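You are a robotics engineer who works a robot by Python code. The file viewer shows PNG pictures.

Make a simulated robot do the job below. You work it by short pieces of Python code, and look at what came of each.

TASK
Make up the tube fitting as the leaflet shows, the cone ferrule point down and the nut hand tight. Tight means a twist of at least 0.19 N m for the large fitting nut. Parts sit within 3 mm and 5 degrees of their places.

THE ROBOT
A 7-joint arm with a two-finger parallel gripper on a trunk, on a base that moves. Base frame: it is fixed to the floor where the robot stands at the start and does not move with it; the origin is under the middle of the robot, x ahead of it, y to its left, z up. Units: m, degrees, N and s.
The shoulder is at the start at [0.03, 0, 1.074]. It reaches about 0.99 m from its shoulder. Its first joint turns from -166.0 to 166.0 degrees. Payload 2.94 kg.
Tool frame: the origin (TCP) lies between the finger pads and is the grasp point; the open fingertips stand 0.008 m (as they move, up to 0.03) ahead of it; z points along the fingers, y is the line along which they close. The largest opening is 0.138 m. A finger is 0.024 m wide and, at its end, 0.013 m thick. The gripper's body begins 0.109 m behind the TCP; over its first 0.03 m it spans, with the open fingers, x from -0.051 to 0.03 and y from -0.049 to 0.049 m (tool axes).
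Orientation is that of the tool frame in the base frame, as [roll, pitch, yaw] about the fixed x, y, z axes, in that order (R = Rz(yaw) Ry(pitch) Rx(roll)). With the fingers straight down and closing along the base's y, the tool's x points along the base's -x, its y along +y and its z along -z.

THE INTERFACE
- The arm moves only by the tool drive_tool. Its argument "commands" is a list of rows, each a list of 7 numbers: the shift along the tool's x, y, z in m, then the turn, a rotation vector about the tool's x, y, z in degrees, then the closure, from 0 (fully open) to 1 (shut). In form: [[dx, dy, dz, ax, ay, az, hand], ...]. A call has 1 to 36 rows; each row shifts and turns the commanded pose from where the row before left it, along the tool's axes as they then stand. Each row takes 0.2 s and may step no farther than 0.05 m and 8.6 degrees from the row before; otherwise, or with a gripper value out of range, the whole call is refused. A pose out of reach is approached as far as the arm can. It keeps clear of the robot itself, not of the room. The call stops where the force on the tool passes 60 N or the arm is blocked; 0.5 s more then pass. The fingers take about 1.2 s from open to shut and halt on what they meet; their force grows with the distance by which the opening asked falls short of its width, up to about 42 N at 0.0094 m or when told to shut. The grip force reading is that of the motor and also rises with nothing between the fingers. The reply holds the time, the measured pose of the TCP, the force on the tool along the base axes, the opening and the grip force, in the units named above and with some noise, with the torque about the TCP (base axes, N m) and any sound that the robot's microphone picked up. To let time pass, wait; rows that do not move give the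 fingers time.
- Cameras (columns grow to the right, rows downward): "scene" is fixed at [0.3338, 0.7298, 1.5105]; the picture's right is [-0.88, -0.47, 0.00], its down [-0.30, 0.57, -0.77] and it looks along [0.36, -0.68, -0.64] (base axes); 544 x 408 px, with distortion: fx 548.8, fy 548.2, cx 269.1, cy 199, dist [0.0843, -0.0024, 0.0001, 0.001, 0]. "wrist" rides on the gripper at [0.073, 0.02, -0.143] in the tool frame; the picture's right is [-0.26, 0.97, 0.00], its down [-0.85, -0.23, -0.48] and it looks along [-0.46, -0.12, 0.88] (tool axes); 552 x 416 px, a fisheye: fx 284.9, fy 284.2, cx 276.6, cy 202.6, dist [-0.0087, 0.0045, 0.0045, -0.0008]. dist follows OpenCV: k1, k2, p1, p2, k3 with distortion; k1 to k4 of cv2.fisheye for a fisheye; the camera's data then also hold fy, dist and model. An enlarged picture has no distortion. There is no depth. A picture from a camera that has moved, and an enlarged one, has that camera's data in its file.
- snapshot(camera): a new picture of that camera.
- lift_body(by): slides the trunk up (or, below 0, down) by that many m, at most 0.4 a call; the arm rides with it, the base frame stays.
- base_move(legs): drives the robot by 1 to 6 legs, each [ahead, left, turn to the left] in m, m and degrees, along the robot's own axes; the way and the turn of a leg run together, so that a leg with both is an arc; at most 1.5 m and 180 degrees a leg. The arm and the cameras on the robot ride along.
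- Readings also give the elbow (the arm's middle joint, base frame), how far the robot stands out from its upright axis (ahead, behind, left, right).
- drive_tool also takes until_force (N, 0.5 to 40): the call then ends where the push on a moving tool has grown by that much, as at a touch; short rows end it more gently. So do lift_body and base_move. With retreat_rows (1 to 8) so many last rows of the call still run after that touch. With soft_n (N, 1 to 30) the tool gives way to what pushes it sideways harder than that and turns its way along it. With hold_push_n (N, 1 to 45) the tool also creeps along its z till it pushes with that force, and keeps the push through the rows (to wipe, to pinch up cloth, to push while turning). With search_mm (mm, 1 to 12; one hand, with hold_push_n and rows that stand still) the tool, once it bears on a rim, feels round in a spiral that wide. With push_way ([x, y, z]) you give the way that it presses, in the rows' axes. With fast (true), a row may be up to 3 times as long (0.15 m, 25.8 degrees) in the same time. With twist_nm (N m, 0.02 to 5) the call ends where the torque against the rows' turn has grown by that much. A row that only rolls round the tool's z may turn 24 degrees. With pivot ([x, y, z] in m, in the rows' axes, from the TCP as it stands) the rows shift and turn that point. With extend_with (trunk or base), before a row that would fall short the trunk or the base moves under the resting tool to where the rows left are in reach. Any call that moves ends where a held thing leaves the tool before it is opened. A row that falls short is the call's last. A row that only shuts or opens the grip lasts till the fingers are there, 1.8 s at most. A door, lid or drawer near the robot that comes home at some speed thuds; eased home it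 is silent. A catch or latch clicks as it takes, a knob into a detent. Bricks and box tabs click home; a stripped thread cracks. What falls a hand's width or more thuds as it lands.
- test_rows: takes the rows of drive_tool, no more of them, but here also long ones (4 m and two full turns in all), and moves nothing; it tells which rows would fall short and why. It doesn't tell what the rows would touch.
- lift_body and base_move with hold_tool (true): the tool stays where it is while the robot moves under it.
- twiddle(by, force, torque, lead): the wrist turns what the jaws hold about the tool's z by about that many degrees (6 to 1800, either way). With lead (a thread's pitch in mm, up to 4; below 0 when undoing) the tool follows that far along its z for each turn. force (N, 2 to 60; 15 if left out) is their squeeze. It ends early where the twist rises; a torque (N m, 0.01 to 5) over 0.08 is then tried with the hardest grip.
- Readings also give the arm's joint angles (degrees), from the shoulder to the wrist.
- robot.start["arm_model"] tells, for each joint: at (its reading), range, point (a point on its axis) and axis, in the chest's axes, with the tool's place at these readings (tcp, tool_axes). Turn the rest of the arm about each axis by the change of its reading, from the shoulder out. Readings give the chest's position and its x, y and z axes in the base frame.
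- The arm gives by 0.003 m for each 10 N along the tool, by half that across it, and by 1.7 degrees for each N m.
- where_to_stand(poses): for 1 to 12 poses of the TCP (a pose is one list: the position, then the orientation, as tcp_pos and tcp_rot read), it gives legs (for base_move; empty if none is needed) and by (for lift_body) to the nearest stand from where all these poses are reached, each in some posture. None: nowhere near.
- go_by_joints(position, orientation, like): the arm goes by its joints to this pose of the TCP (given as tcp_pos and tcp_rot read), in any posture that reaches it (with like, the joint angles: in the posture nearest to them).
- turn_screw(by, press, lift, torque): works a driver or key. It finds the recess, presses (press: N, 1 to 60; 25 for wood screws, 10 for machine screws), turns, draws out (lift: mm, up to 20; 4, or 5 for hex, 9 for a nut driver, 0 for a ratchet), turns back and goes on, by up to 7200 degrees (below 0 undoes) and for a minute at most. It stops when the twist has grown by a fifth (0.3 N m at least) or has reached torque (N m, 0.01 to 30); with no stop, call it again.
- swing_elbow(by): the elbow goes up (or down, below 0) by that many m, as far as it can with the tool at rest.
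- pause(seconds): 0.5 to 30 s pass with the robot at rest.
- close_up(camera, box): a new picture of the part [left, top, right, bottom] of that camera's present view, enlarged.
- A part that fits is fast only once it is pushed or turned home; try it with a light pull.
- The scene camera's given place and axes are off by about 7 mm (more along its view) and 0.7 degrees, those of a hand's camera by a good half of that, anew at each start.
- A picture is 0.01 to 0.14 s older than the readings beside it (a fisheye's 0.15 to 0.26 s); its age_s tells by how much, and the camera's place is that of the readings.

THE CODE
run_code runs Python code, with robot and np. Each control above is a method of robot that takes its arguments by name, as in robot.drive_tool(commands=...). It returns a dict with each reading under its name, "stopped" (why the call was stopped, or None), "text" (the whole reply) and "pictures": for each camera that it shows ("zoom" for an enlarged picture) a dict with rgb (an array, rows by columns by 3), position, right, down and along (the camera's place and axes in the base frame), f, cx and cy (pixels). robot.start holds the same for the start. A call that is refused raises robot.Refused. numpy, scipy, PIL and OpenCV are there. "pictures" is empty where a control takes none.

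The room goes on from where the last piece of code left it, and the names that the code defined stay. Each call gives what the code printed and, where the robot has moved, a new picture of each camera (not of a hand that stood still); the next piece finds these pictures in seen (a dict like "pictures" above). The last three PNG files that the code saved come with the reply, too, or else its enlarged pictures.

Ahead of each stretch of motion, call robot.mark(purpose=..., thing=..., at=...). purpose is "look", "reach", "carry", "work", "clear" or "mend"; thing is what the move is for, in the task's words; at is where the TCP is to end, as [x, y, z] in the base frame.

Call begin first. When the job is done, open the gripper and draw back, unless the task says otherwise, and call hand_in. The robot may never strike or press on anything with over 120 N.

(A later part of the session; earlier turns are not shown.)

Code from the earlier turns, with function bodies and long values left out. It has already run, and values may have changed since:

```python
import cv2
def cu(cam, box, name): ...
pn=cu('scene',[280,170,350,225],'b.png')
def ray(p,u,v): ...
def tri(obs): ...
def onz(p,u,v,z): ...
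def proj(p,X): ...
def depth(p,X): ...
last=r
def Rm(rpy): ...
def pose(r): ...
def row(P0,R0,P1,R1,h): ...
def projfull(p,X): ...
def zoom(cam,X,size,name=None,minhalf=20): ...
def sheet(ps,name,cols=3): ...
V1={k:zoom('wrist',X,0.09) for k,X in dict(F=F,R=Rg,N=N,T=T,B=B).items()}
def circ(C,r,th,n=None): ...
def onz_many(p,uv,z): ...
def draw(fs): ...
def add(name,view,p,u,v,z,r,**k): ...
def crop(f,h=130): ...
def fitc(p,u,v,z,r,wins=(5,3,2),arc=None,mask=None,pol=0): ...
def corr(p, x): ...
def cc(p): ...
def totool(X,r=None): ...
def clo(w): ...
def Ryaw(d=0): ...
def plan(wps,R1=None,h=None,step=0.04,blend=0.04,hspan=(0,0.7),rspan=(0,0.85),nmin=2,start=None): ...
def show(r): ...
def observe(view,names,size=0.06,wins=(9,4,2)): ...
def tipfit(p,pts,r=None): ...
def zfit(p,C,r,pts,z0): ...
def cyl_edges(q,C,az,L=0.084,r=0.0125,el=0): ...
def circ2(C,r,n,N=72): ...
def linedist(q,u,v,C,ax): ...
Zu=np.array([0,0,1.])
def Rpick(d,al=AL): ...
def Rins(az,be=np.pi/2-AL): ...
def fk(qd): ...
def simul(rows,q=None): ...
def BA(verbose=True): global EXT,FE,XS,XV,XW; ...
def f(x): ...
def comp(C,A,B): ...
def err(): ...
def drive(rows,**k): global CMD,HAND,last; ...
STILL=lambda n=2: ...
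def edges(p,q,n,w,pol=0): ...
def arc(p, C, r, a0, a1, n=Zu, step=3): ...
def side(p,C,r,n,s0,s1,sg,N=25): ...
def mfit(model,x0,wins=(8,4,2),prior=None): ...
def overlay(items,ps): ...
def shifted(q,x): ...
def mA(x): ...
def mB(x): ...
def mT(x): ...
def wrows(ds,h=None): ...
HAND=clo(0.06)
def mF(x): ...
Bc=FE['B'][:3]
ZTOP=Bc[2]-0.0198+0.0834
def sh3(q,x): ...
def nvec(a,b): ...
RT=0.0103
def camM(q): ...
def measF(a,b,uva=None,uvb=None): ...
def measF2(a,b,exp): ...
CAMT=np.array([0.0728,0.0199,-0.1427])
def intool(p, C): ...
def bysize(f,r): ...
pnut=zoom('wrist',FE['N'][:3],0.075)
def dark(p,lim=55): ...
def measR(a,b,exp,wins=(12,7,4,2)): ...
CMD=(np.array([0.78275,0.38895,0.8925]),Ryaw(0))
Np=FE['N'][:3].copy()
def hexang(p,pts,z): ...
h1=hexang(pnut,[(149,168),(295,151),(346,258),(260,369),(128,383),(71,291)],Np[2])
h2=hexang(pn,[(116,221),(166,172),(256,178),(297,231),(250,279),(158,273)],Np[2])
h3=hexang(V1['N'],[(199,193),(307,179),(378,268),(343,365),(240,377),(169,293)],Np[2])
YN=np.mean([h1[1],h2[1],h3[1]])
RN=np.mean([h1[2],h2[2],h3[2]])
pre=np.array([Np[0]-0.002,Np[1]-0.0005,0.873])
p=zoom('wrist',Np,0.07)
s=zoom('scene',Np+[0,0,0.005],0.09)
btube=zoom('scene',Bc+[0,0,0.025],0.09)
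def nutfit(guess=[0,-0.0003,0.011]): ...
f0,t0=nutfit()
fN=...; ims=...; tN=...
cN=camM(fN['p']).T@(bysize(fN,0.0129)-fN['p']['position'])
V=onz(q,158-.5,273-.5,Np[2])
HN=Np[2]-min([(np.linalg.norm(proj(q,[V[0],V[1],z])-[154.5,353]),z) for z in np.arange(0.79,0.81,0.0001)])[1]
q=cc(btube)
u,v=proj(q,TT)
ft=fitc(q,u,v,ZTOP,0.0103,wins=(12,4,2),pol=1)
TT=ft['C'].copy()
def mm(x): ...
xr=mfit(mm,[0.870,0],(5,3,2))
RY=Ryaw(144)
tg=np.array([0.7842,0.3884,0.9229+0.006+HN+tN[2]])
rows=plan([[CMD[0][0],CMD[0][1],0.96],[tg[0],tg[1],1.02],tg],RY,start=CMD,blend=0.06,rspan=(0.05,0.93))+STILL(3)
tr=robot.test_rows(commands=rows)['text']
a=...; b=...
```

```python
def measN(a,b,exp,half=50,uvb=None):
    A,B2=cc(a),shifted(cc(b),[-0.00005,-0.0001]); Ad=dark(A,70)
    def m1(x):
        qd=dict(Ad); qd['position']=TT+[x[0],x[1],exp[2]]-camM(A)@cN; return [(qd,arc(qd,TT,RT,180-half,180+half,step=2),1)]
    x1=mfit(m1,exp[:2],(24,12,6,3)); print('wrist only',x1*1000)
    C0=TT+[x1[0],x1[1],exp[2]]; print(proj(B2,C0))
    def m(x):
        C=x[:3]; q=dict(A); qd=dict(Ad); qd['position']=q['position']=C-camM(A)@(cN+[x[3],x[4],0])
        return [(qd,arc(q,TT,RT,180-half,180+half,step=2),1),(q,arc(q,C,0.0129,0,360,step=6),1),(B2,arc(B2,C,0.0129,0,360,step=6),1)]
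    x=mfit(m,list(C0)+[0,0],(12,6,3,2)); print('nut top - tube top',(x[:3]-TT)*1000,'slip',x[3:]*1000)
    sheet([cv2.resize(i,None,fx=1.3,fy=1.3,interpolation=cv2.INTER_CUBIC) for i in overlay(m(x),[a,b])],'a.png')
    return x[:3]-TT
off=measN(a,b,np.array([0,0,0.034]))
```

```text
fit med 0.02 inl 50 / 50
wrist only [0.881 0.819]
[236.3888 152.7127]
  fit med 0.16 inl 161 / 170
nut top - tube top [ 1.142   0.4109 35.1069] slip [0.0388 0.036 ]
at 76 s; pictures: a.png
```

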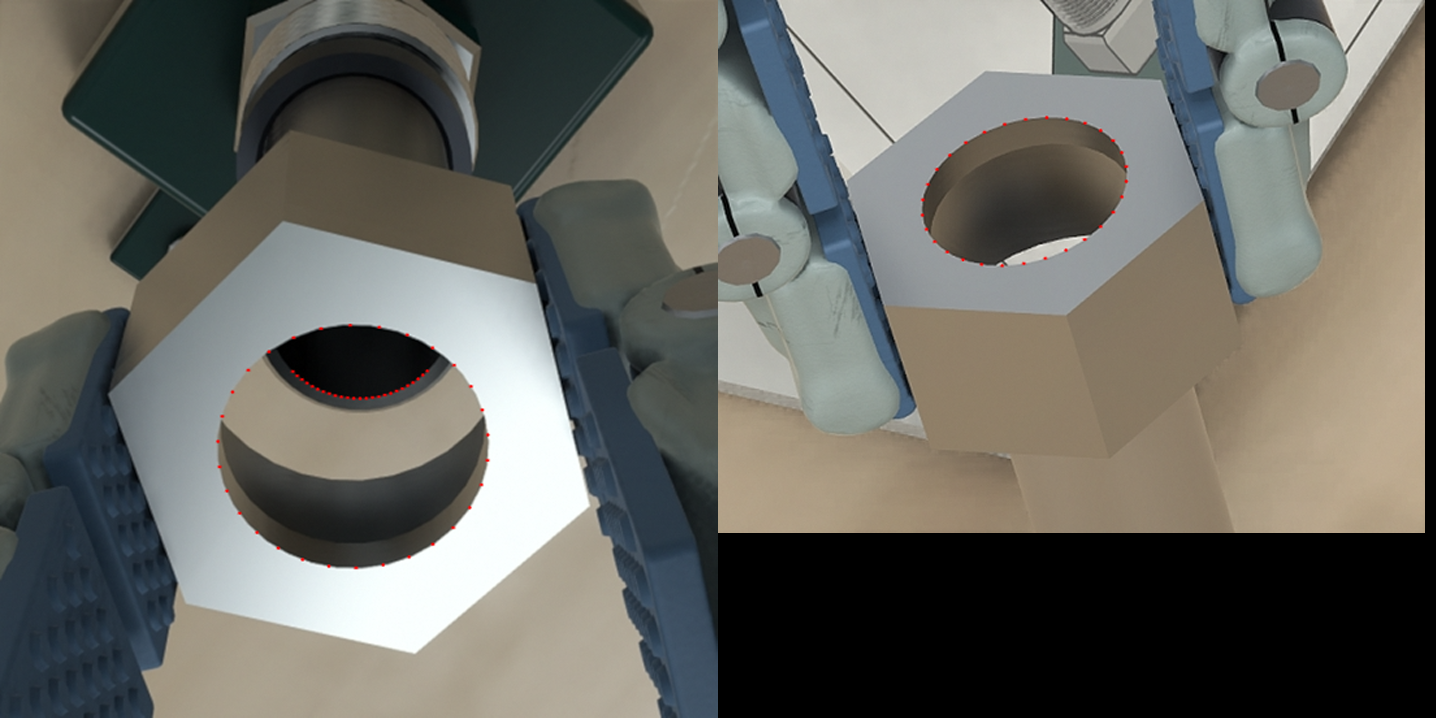

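```python
drive(plan([CMD[0]+[-off[0],-off[1],-0.027]],None,step=0.011,start=CMD)+STILL(2))
a=zoom('wrist',TT+[0,0,0.005],0.06); b=zoom('scene',TT+[0,0,0.0],0.075)
off=measN(a,b,np.array([0,0,0.008]),half=90)
```

```text
clock: 77.7
tcp_pos: [0.7856, 0.3887, 0.9416]
tcp_rot: [-179.9, 0.1, -36.3]
force: [-0.2, 0.3, -0.8]
mean force: [0.29, -0.12, -1.55]
torque: [-0.01, 0.0, -0.01]
grip_width: 0.041
finger_force: 24.8
joint angles: [-4.3, 40.9, 28.8, 78.3, -20.2, 65.8, -108.4]
joints allow a turn about the tool's z of: [320.0, -80.0]
meas-cmd mm [2.542  0.7109 0.6254] deg [ 0.1397  0.0218 -0.3001]
  fit med 0.15 inl 85 / 90
wrist only [-1.0008 -1.1188]
[271.6032 207.1759]
  fit med 0.2 inl 192 / 210
nut top - tube top [-1.0113 -1.0507  7.8424] slip [-0.0095 -0.0217]
at 78 s; pictures: scene, wrist, a.png
```

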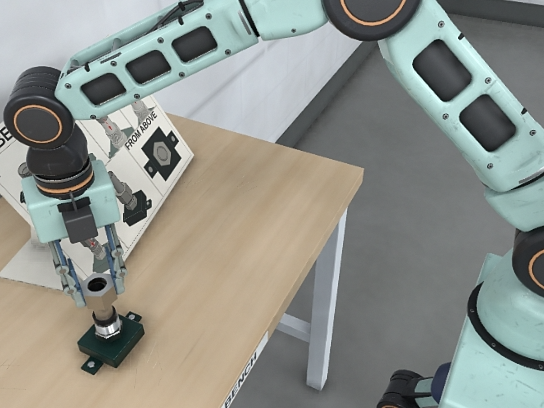

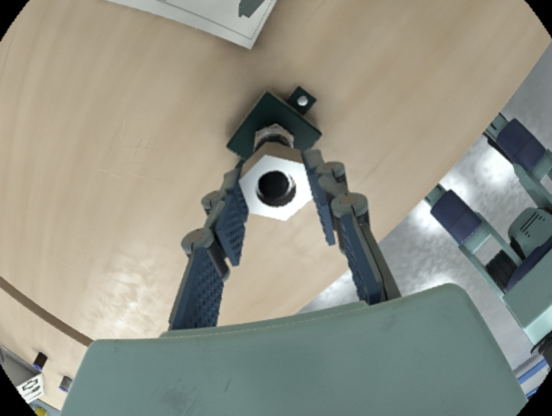

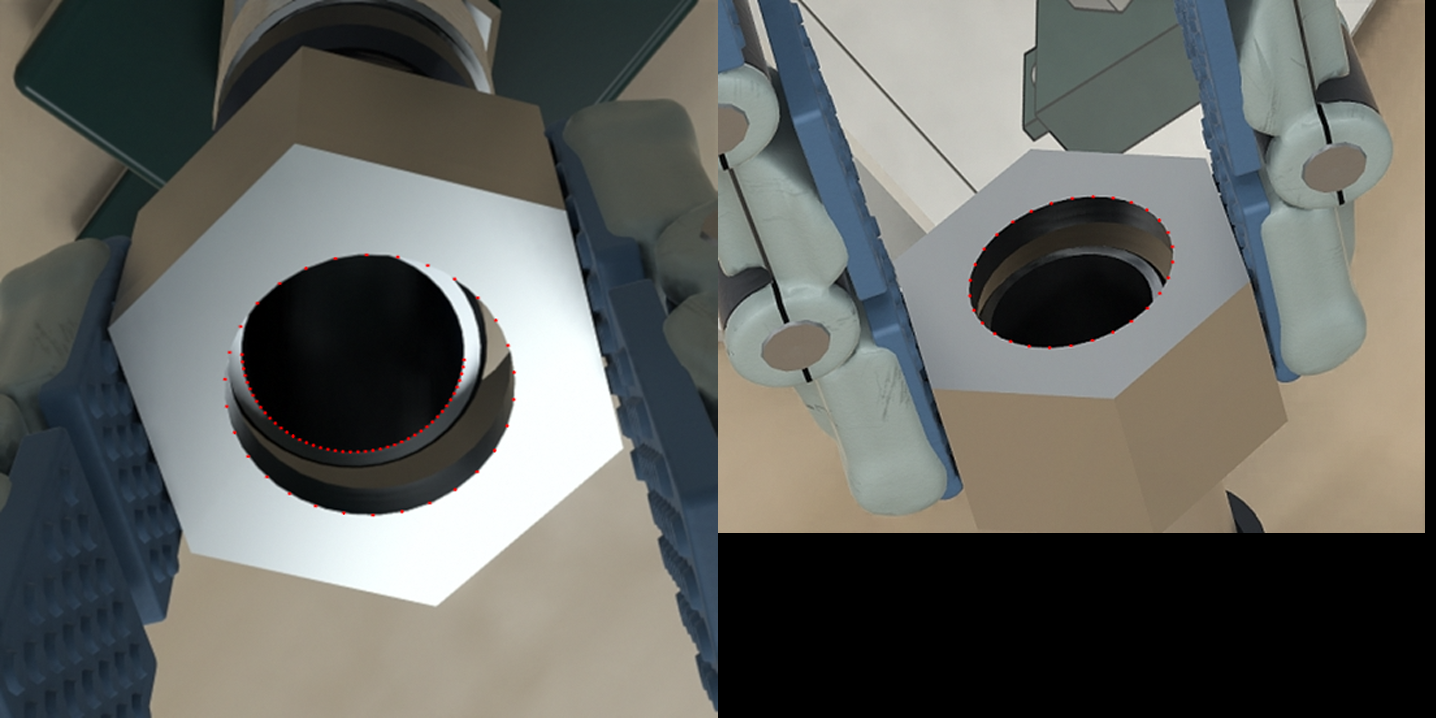

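```python
Pa=pose(last)[0]; CA=CMD
ds=[[0.0008,0.0008,-0.001],[0,0.0001,-0.0012],[0,0,-0.0012],[0,0,-0.0015],[0,0,-0.002],[0,0,-0.003]]+[[-0.00005,0.00004,-0.0045]]*4+[[0,0,-0.002]]*7+[[0,0,-0.0012]]*11
print(np.sum(ds,0))
drive(wrows(ds),until_force=5)
print('moved',(pose(last)[0]-Pa)*1000)
X=np.array([Bc[0],Bc[1],pose(last)[0][2]-0.011])
a=zoom('wrist',X+[0,0,0.015],0.08); b=zoom('scene',X+[0,0,-0.002],0.09)
sheet([a,b],'a.png')
```

```text
[ 0.0006  0.0011 -0.0551]
clock: 83.7
tcp_pos: [0.7865, 0.3888, 0.8913]
tcp_rot: [180.0, 0.1, -36.3]
force: [0.2, -0.1, -0.4]
torque: [0.02, 0.02, 0.0]
grip_width: 0.041
finger_force: 24.5
joint angles: [-4.9, 44.4, 27.5, 80.7, -21.9, 60.1, -107.2]
joints allow a turn about the tool's z of: [330.0, -80.0]
stopped in row 27: the force on the tool changed by as much as was asked; the commanded pose now lies on the row's line, as far along as the tool got
meas-cmd mm [ 2.842  -0.2491  5.4254] deg [ 0.059   0.0807 -0.3   ]
stopped: stopped in row 27: the force on the tool changed by as much as was asked; the commanded pose now lies on the row's line, as far along as the tool got
moved [  0.9   0.1 -50.3]
at 84 s; pictures: scene, wrist, a.png
```

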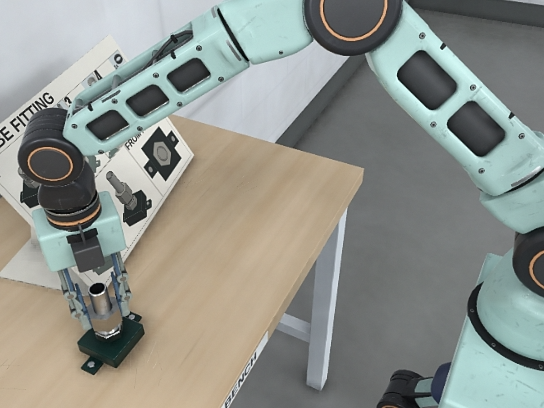

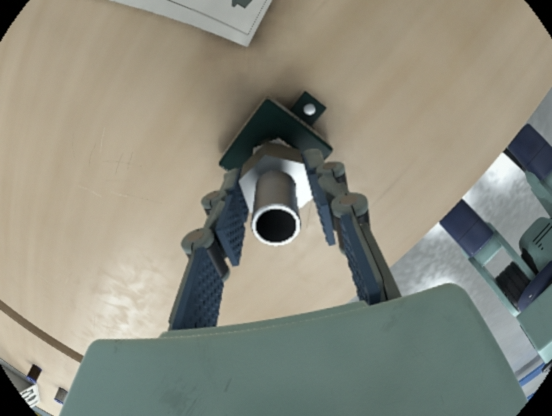

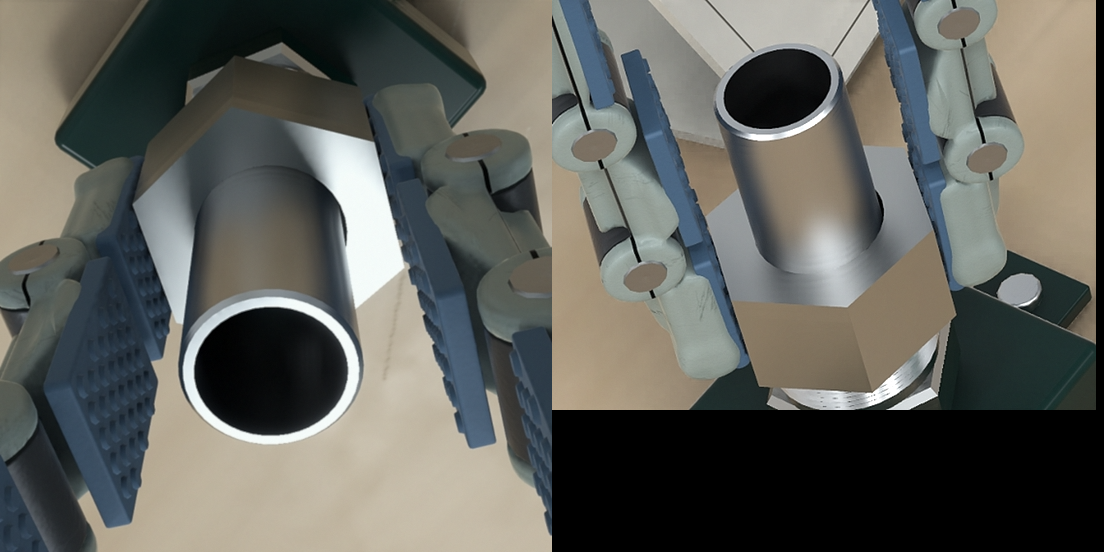

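```python
def hexedges(q,C,ang,ks,dz=0,t=(0.1,0.9),N=12):
    out=[]
    for k in ks:
        v0=C+RN*np.array([np.cos(ang+k*np.pi/3),np.sin(ang+k*np.pi/3),0])+[0,0,dz]; v1=C+RN*np.array([np.cos(ang+(k+1)*np.pi/3),np.sin(ang+(k+1)*np.pi/3),0])+[0,0,dz]
        s=np.linspace(t[0],t[1],N)[:,None]; T_=(v1-v0)/np.linalg.norm(v1-v0)
        out.append((q,(v0+s*(v1-v0),np.tile(T_,(N,1)),np.tile(np.cross(T_,Zu),(N,1))),0))
    return out
AXS=np.array([0.7866,0.3882])
def nutz(b,z0,ang0,wins=(12,6,3,2),ks=(-1,0)):
    q=cc(b)
    def m(x):
        C=np.array([AXS[0]+0.6*x[2],AXS[1]+0.8*x[2],x[0]]); return hexedges(q,C,np.radians(ang0)+x[1]*30,ks)+hexedges(q,C,np.radians(ang0)+x[1]*30,ks,-HN)
    x=mfit(m,[z0,0,0],wins); print('nut top z %.4f  corner az %.1f  side %.2f mm'%(x[0],ang0+np.degrees(x[1]*30),x[2]*1000)); return overlay(m(x),[b])[0]
i0=nutz(b,0.880,144)
rows=[[0,0,0,0,0,a_,HAND] for a_ in [8,14]+[20]*13+[12,6]]
tr=robot.test_rows(commands=rows)['text']; print(tr)
if 'every row' in tr:
    robot.mark(purpose="work",thing="fitting nut",at=list(pose(last)[0]-[0,0,0.004]))
    drive(rows,hold_push_n=4,twist_nm=0.2)
    a=zoom('wrist',X+[0,0,0.015],0.08); b=zoom('scene',X+[0,0,-0.002],0.09)
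    sheet([i0,a,b],'a.png')
```

```text
fit med 0.19 inl 47 / 48
nut top z 0.8813  corner az 143.8  side -0.31 mm
every row is in reach
clock: 87.5
tcp_pos: [0.7858, 0.3902, 0.8907]
tcp_rot: [179.9, -0.2, 23.8]
force: [0.6, -1.3, 2.0]
torque: [-0.02, 0.05, 0.07]
grip_width: 0.041
finger_force: 24.2
joint angles: [-45.7, 47.4, -37.9, 80.7, 30.7, 62.3, 158.6]
joints allow a turn about the tool's z of: [30.0, -360.0]
meas-cmd mm [-0.7  1.4 -0.6] deg [-0.0701 -0.304   0.0997]
stopped: None
at 87 s; pictures: scene, wrist, a.png
```

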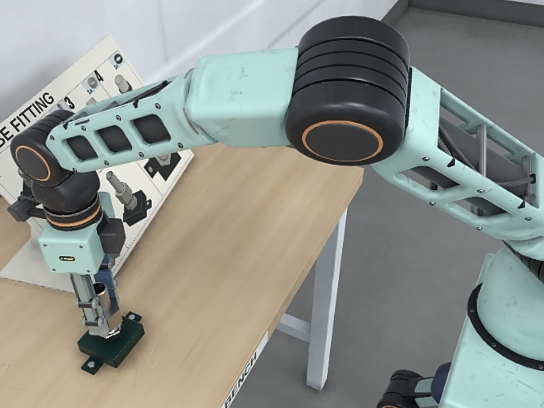

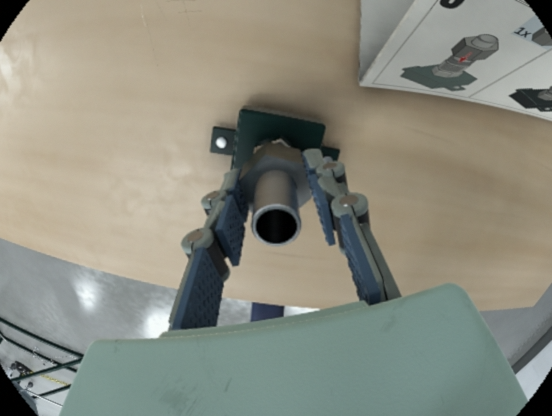

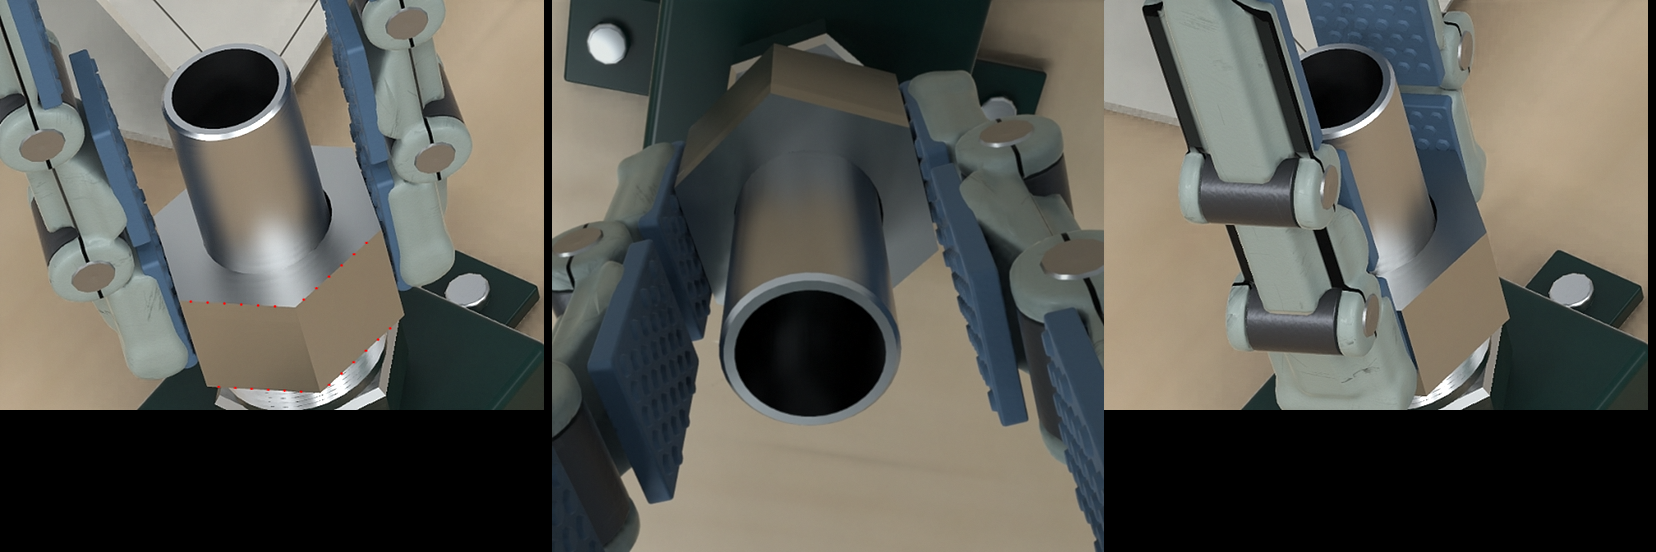

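```python
i0=nutz(b,0.880,144,ks=(0,),wins=(5,3,2))
def rollrows(total,vmax,h,dzper=0):
    n=int(np.ceil(abs(total)/vmax))+1; w=np.ones(n); w[0]=w[-1]=0.5; w=w/w.sum()*total
    return [[0,0,a_*dzper,0,0,a_,h] for a_ in w]
def rewind(deg,w=0.0375):
    drive([[0,0,0,0,0,0,clo(0.058)]]+rollrows(-deg,23,clo(0.058))+[[0,0,0,0,0,0,clo(0.058)]])
    drive([[0,0,0,0,0,0,clo(w)]])
robot.mark(purpose="work",thing="fitting nut",at=list(pose(last)[0]-[0,0,0.001]))
rewind(300)
b0=zoom('scene',X+[0,0,-0.002],0.09); i1=nutz(b0,0.880,144)
if last['grip_width']<0.042:
    drive(rollrows(240,14,HAND,0.0015/360),twist_nm=0.15)
a=zoom('wrist',X+[0,0,0.015],0.08); b=zoom('scene',X+[0,0,-0.002],0.09)
sheet([i1,a,b],'a.png')
```

```text
fit med 0.05 inl 19 / 24
nut top z 0.8824  corner az 144.1  side -3.41 mm
clock: 91.6
tcp_pos: [0.7853, 0.3886, 0.8898]
tcp_rot: [179.9, -0.1, -36.1]
force: [0.0, -0.2, 0.4]
torque: [0.09, 0.02, -0.01]
grip_width: 0.057
finger_force: 0.1
joint angles: [-3.6, 45.2, 29.8, 80.8, -24.0, 60.3, -106.1]
joints allow a turn about the tool's z of: [330.0, -80.0]
meas-cmd mm [-0.5 -1.6 -0.9] deg [-0.1291  0.2016  0.0998]
clock: 92.1
tcp_pos: [0.7851, 0.3882, 0.8898]
tcp_rot: [179.9, 0.0, -36.1]
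force: [-1.0, -0.8, 0.7]
mean force: [0.21, -0.21, 0.2]
torque: [0.01, 0.05, 0.01]
grip_width: 0.0408
finger_force: 13.1
joint angles: [-3.6, 45.2, 29.8, 80.8, -23.9, 60.4, -106.1]
joints allow a turn about the tool's z of: [330.0, -80.0]
meas-cmd mm [-0.7 -2.  -0.9] deg [-0.0702  0.2823  0.1   ]
  fit med 0.2 inl 45 / 48
nut top z 0.8801  corner az 143.9  side -0.32 mm
clock: 96.3
tcp_pos: [0.785, 0.389, 0.8884]
tcp_rot: [-179.9, 0.0, 83.7]
force: [-1.5, -1.7, 1.6]
torque: [0.01, -0.03, 0.05]
grip_width: 0.0408
finger_force: 13.5
joint angles: [-38.3, 44.4, -25.2, 80.6, 20.3, 59.5, 105.2]
joints allow a turn about the tool's z of: [90.0, -320.0]
meas-cmd mm [-0.8039 -1.1998 -1.3   ] deg [ 0.0219  0.3227 -0.0998]
at 96 s; pictures: scene, wrist, a.png
```

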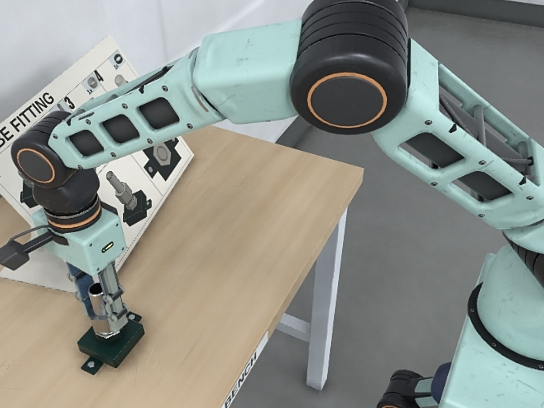

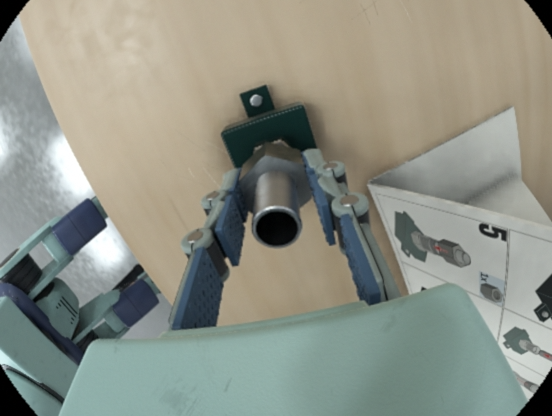

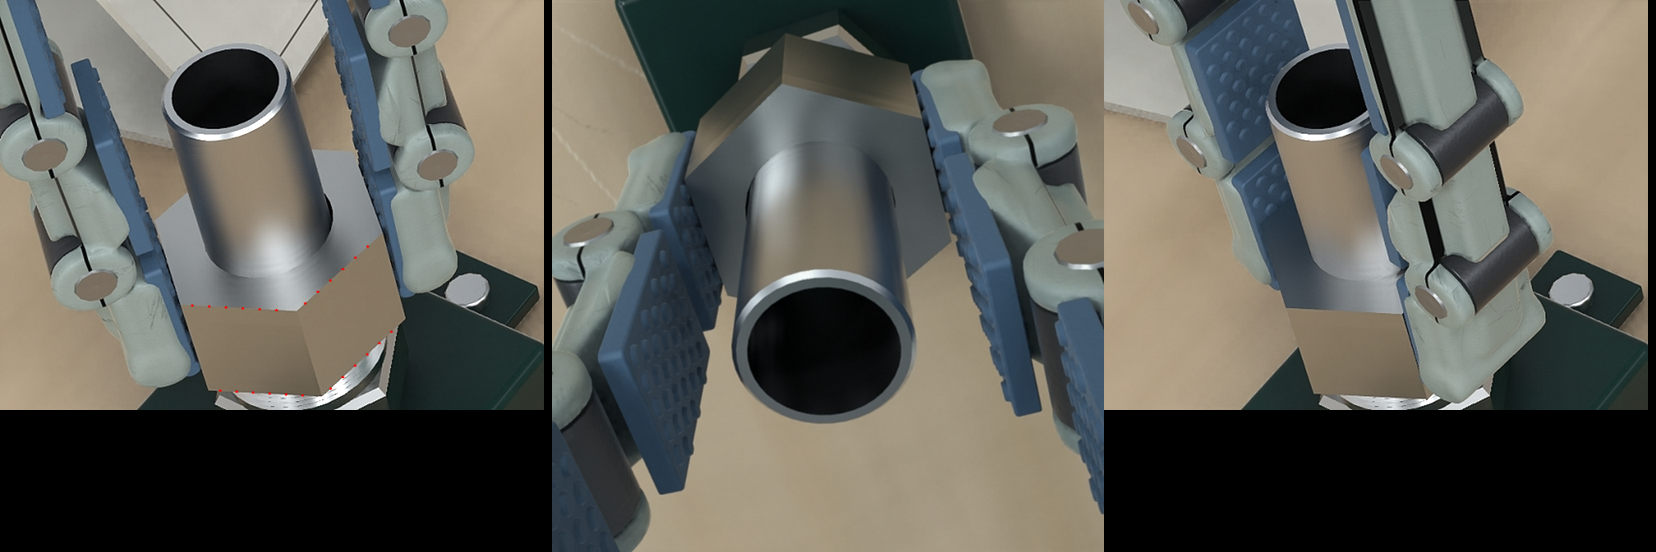

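```python
def show(r):
    print(' | '.join(l for l in r['text'].split('\n') if not l.startswith(('elbow','trunk','robot x','stands','chest','joint'))))
def err(): pass
def stroke(v):
    global i1
    rewind(240)
    b0=zoom('scene',X+[0,0,-0.002],0.09); i1=nutz(b0,pose(last)[0][2]-0.0097,144)
    if last['grip_width']>0.042 or last['stopped']: return False
    r=drive(rollrows(240,v,HAND,0.0015/360),twist_nm=0.15)
    return not r['stopped'] and r['torque'][2]<0.12
for v in (12,10):
    if not stroke(v): break
a=zoom('wrist',X+[0,0,0.015],0.08); b=zoom('scene',X+[0,0,-0.002],0.09)
sheet([i1,a,b],'a.png')
```

```text
clock: 99.5 | tcp_pos: [0.7846, 0.3888, 0.8873] | tcp_rot: [179.8, -0.3, -36.0] | force: [0.4, -0.1, 0.5] | torque: [-0.01, -0.03, -0.02] | grip_width: 0.0574 | finger_force: 0.2
clock: 100.3 | tcp_pos: [0.7845, 0.3885, 0.8874] | tcp_rot: [179.8, -0.3, -36.1] | force: [-1.1, -0.8, 0.8] | mean force: [0.05, -0.18, 0.31] | torque: [-0.02, -0.01, 0.01] | grip_width: 0.0407 | finger_force: 13.0
  fit med 0.18 inl 46 / 48
nut top z 0.8791  corner az 143.7  side -0.32 mm
clock: 104.9 | tcp_pos: [0.785, 0.3892, 0.886] | tcp_rot: [180.0, -0.1, 83.5] | force: [-0.6, -2.9, 2.8] | torque: [-0.02, -0.04, 0.03] | grip_width: 0.0407 | finger_force: 12.4
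clock: 108.6 | tcp_pos: [0.7857, 0.3895, 0.886] | tcp_rot: [179.8, -0.1, -35.9] | force: [-0.8, -0.1, -0.2] | torque: [-0.04, 0.03, -0.03] | grip_width: 0.0575 | finger_force: 0.1
clock: 109.2 | tcp_pos: [0.7862, 0.3894, 0.8854] | tcp_rot: [179.7, -0.1, -36.0] | force: [-1.9, -1.4, -0.3] | mean force: [-0.2, -0.6, 0.0] | torque: [-0.07, 0.06, -0.01] | grip_width: 0.041 | finger_force: 12.7
  fit med 0.2 inl 45 / 48
nut top z 0.8781  corner az 143.9  side -0.31 mm
clock: 114.6 | tcp_pos: [0.7863, 0.3893, 0.8838] | tcp_rot: [-179.9, 0.0, 83.7] | force: [-1.7, -4.4, 0.0] | torque: [0.0, -0.07, 0.06] | grip_width: 0.0407 | finger_force: 12.3
at 115 s; pictures: scene, wrist, a.png
```

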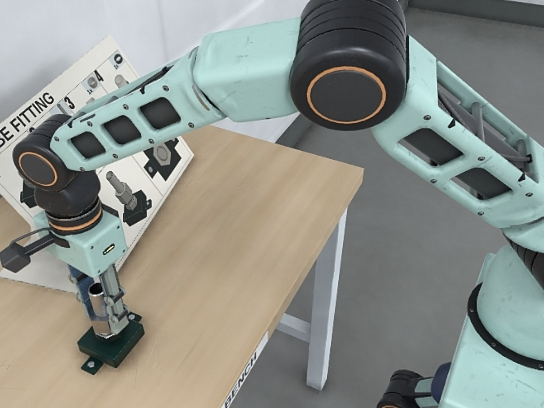

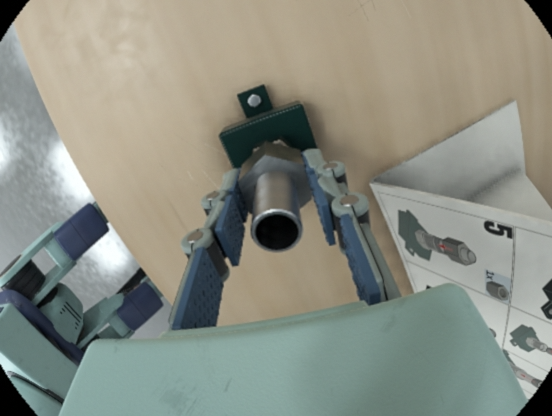

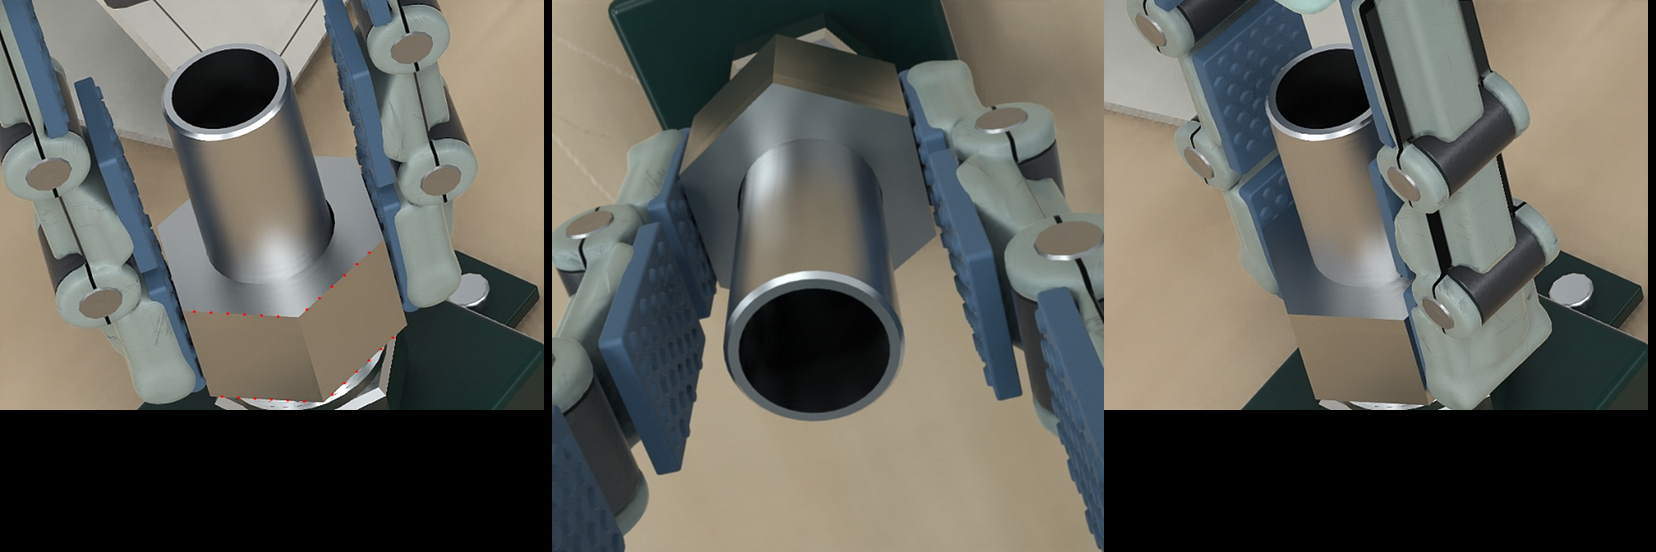

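```python
ZN=0.8771
def stroke(v,up=0.0,lat=(0,0)):
    global i1,ZN
    o=clo(0.058)
    drive([[0,0,0,0,0,0,o]]+rollrows(-240,23,o,up/240)+[list(Ryaw(144).T@[lat[0],lat[1],0])+[0,0,0,o]])
    drive([[0,0,0,0,0,0,clo(0.0375)]])
    b0=zoom('scene',X+[0,0,-0.005],0.09); i1=nutz(b0,ZN,144); ZN-=0.001
    if last['grip_width']>0.042 or last['stopped']: return False
    r=drive(rollrows(240,v,HAND,0.0015/360),twist_nm=0.15)
    return not r['stopped'] and r['torque'][2]<0.12
if stroke(9,0.0015,(-0.0002,-0.0005)): stroke(8,0.0006)
a=zoom('wrist',X+[0,0,0.015],0.08); b=zoom('scene',X+[0,0,-0.005],0.09)
sheet([i1,a,b],'a.png')
```

```text
clock: 118.3 | tcp_pos: [0.7856, 0.3887, 0.8873] | tcp_rot: [180.0, -0.1, -35.9] | force: [0.0, 0.7, 0.0] | torque: [-0.01, 0.0, -0.01] | grip_width: 0.058 | finger_force: 0.0
clock: 119.0 | tcp_pos: [0.7857, 0.3889, 0.8874] | tcp_rot: [180.0, -0.1, -35.9] | force: [0.4, 0.2, 0.8] | mean force: [0.13, 0.52, -0.25] | torque: [-0.02, 0.0, -0.01] | grip_width: 0.0411 | finger_force: 12.7
  fit med 0.23 inl 44 / 48
nut top z 0.8771  corner az 143.6  side -0.33 mm
clock: 125.0 | tcp_pos: [0.7854, 0.3876, 0.8849] | tcp_rot: [-180.0, 0.1, 83.7] | force: [-1.4, -0.4, -0.4] | torque: [0.01, 0.01, 0.06] | grip_width: 0.0409 | finger_force: 12.7
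clock: 128.2 | tcp_pos: [0.7856, 0.3896, 0.8869] | tcp_rot: [179.8, -0.2, -35.9] | force: [-0.3, 0.4, -0.2] | torque: [0.01, 0.01, -0.01] | grip_width: 0.0579 | finger_force: 0.1
clock: 128.9 | tcp_pos: [0.7856, 0.3894, 0.8869] | tcp_rot: [179.8, -0.2, -35.9] | force: [-1.6, -1.8, 0.1] | mean force: [-0.69, -0.4, 0.24] | torque: [0.1, -0.07, 0.04] | grip_width: 0.0411 | finger_force: 12.4
  fit med 0.2 inl 42 / 48
nut top z 0.8761  corner az 143.9  side -0.32 mm
clock: 135.9 | tcp_pos: [0.7853, 0.389, 0.8857] | tcp_rot: [-179.9, 0.1, 84.0] | force: [-0.1, -0.7, -0.9] | torque: [0.02, -0.13, -0.04] | grip_width: 0.0411 | finger_force: 12.9
at 136 s; pictures: scene, wrist, a.png
```

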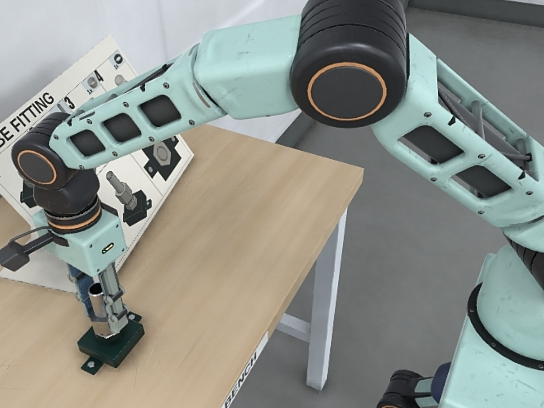

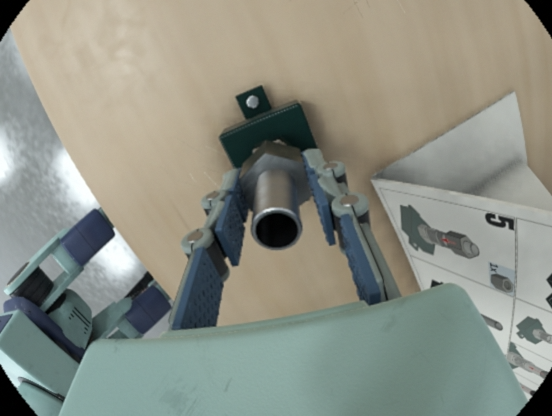

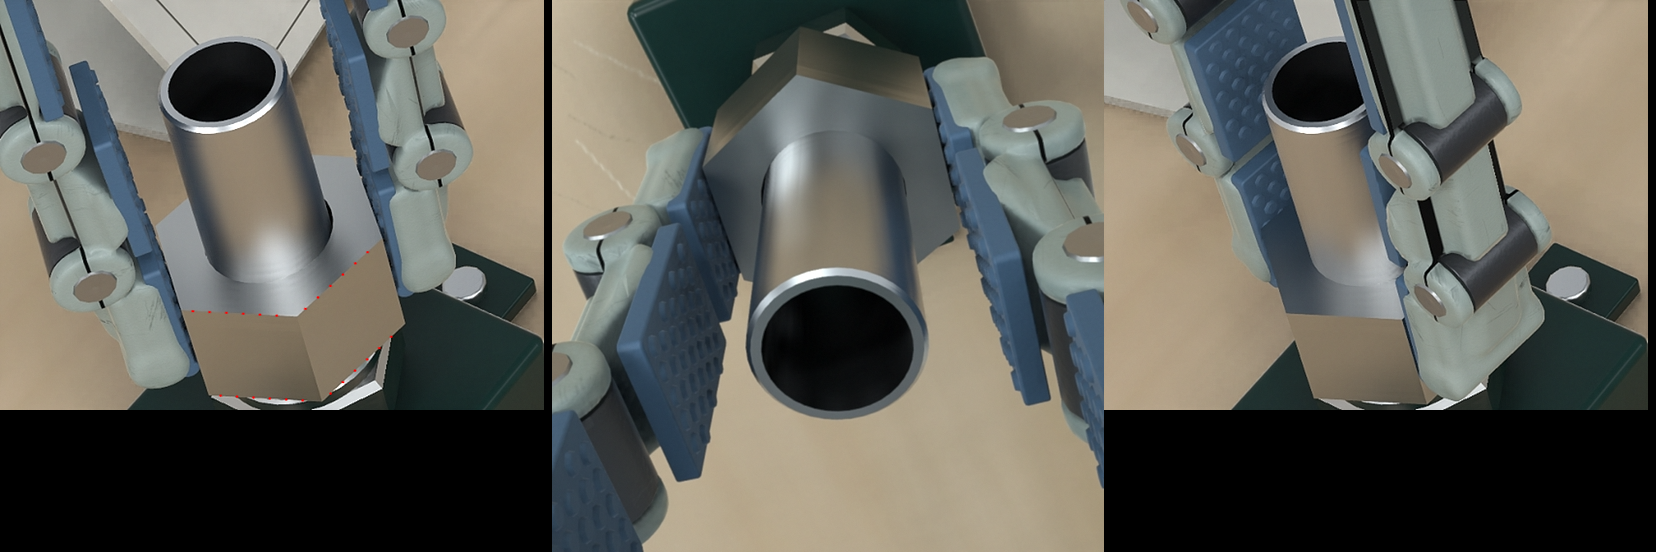

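```python
stroke(8,0.0)
a=zoom('wrist',X+[0,0,0.015],0.08); b=zoom('scene',X+[0,0,-0.005],0.09)
sheet([i1,a,b],'a.png')
```

```text
clock: 139.8 | tcp_pos: [0.7864, 0.3893, 0.8872] | tcp_rot: [180.0, -0.1, -36.2] | force: [0.0, 0.1, 0.1] | torque: [0.03, -0.04, -0.02] | grip_width: 0.0574 | finger_force: 0.0
clock: 140.6 | tcp_pos: [0.7863, 0.3893, 0.8871] | tcp_rot: [180.0, -0.1, -36.2] | force: [-0.5, -0.3, 1.0] | mean force: [-0.13, -0.03, -0.1] | torque: [-0.02, 0.11, 0.01] | grip_width: 0.0407 | finger_force: 13.2
  fit med 0.22 inl 40 / 48
nut top z 0.8751  corner az 144.0  side -0.31 mm
clock: 142.8 | tcp_pos: [0.7865, 0.3893, 0.8869] | tcp_rot: [-180.0, 0.1, -88.6] | force: [-0.3, 1.0, -0.4] | torque: [-0.02, -0.03, -0.05] | grip_width: 0.0407 | finger_force: 12.0 | stopped in row 9: the torque grew by the amount asked; the commanded pose is now the measured one
stopped: stopped in row 9: the torque grew by the amount asked; the commanded pose is now the measured one
at 143 s; pictures: scene, wrist, a.png
```

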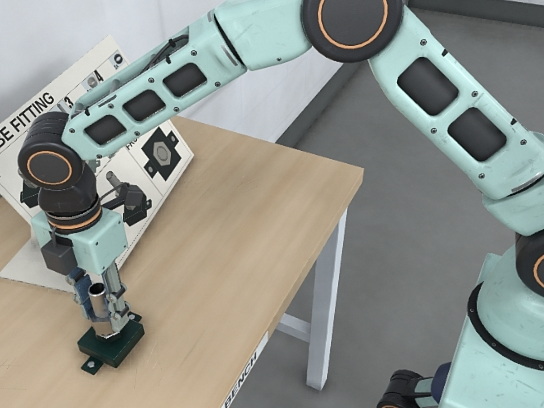

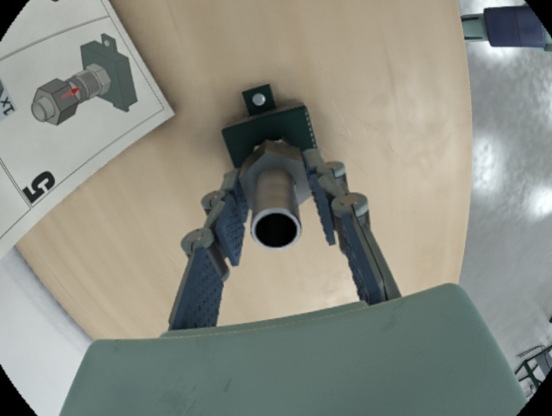

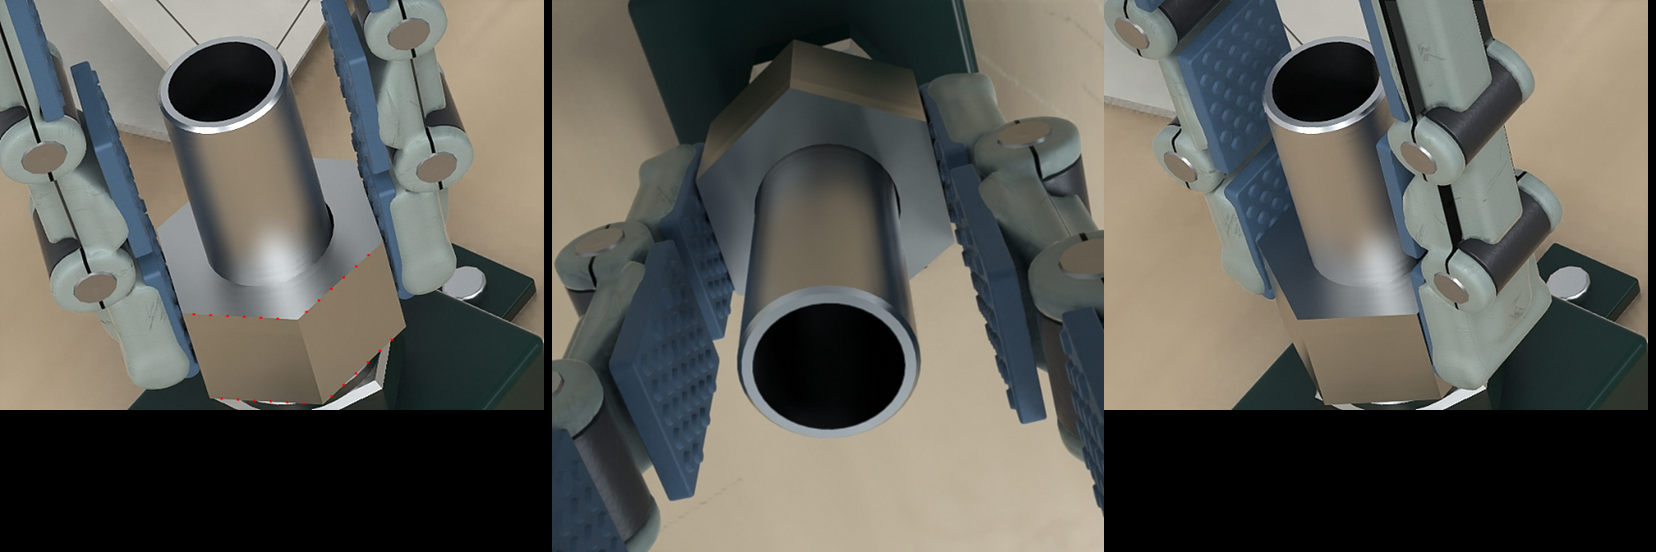

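```python
h=clo(0.035)
drive([[0,0,0,0,0,0,h]])
drive([[0,0,0,0,0,1.0,h]]*6+[[0,0,0,0,0,0,h]],twist_nm=0.32)
```

```text
clock: 143.3 | tcp_pos: [0.7865, 0.3893, 0.8869] | tcp_rot: [-180.0, 0.1, -88.6] | force: [-0.2, -0.2, 0.7] | mean force: [0.01, 0.13, 0.21] | torque: [-0.01, -0.26, -0.11] | grip_width: 0.0407 | finger_force: 24.3
clock: 146.0 | tcp_pos: [0.7865, 0.3894, 0.8869] | tcp_rot: [-179.9, -0.1, -94.0] | force: [0.8, 0.0, -0.7] | torque: [0.14, 0.3, 0.17] | grip_width: 0.0407 | finger_force: 23.5
at 146 s; pictures: scene, wrist
```

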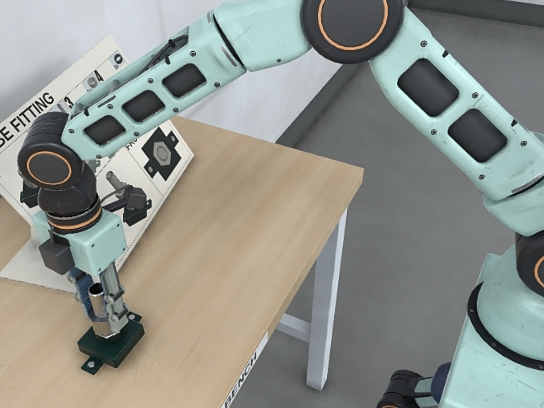

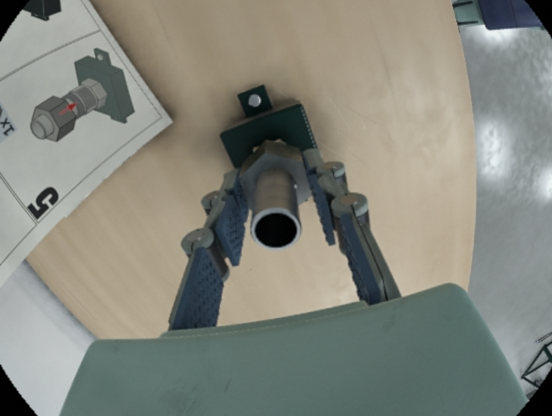

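```python
drive([[0,0,0,0,0,1.5,h]]*14+[[0,0,0,0,0,0,h]],twist_nm=0.17)
a=zoom('wrist',X+[0,0,0.015],0.08); b=zoom('scene',X+[0,0,-0.005],0.09)
sheet([a,b],'a.png')
```

```text
clock: 146.9 | tcp_pos: [0.7866, 0.3894, 0.8869] | tcp_rot: [-179.9, 0.0, -96.2] | force: [-0.5, 0.2, 0.7] | torque: [-0.03, -0.24, -0.31] | grip_width: 0.0407 | finger_force: 23.6 | stopped in row 3: the torque grew by the amount asked; the commanded pose is now the measured one
stopped: stopped in row 3: the torque grew by the amount asked; the commanded pose is now the measured one
at 147 s; pictures: scene, wrist, a.png
```

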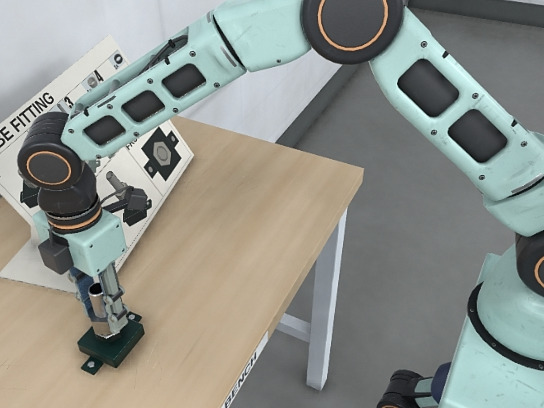

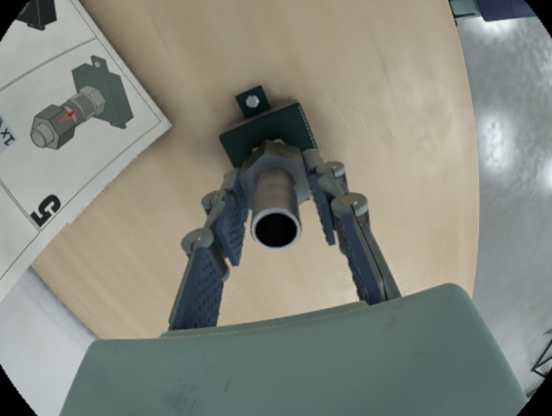

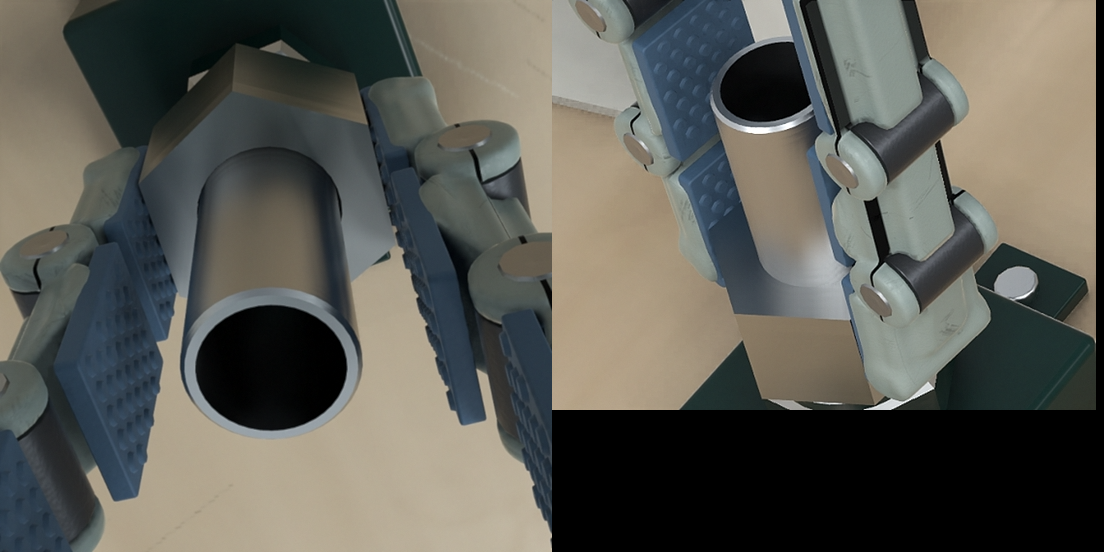

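```python
def sample(n=4):
    T_=[]
    for i in range(n):
        r=robot.pause(seconds=0.5); T_.append(r['torque']); print(r['torque'],r['tcp_rot'],r['force'],r['joint angles'][6])
    print('mean',np.mean(T_,0)); return r
r=sample(4); print(r['text'])
```

```text
[-0.05, 0.49, -0.16] [-180.0, 0.0, -96.1] [1.0, 0.7, 1.0] -51.9
[0.15, -0.1, -0.22] [180.0, -0.1, -95.9] [0.6, 0.4, -0.2] -52.0
[-0.09, -0.23, -0.26] [180.0, -0.1, -95.9] [-1.3, 0.6, 0.4] -52.0
[-0.02, 0.49, -0.05] [-180.0, 0.0, -95.9] [1.1, 0.5, 0.5] -52.1
mean [-0.0025  0.1625 -0.1725]
clock: 149.0
tcp_pos: [0.7865, 0.3894, 0.8868]
tcp_rot: [-180.0, 0.0, -95.9]
force: [1.1, 0.5, 0.5]
mean force: [0.23, 0.53, 0.17]
torque: [-0.02, 0.49, -0.05]
grip_width: 0.0407
finger_force: 24.3
joint angles: [-10.3, 43.2, 18.7, 81.0, -15.0, 58.2, -52.1]
elbow: [0.5141, 0.2273, 1.316]
trunk travel left (down, up): [-0.295, 0.159]
robot x, y, heading: [0.2193, 0.1696, 0.1]
stands out: [0.616, 0.283, 0.283, 0.283]
chest position: [0.2193, 0.1694, 1.0738]
chest axes: [[1.0, -0.0015, 0.0], [0.0015, 1.0, 0.0], [0.0, 0.0, 1.0]]
at 149 s; pictures: scene, wrist
```

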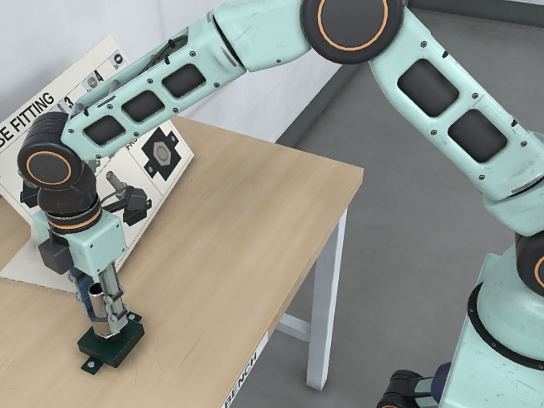

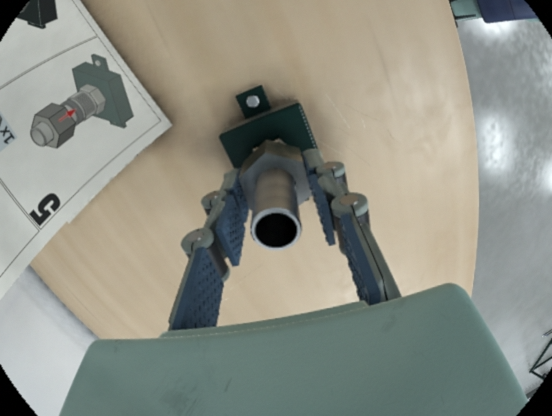

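```python
def nudge(d):
    n=int(round(d)); drive([[0,0,0,0,0,d/n,h]]*n)
nudge(3); r=sample(3)
```

```text
clock: 149.7 | tcp_pos: [0.7865, 0.3894, 0.8868] | tcp_rot: [-180.0, 0.0, -97.6] | force: [0.0, -0.5, 0.3] | torque: [0.0, 0.29, 0.42] | grip_width: 0.0407 | finger_force: 23.9
[0.04, 0.39, 0.4] [-179.8, 0.0, -98.0] [0.0, 0.0, 0.8] -50.2
[0.14, 0.45, 0.34] [-179.8, 0.0, -98.1] [0.8, 0.3, 0.4] -50.1
[0.11, 0.43, 0.31] [-179.9, 0.0, -98.1] [1.1, -1.4, 0.2] -50.0
mean [0.0967 0.4233 0.35  ]
at 151 s; pictures: scene, wrist
```

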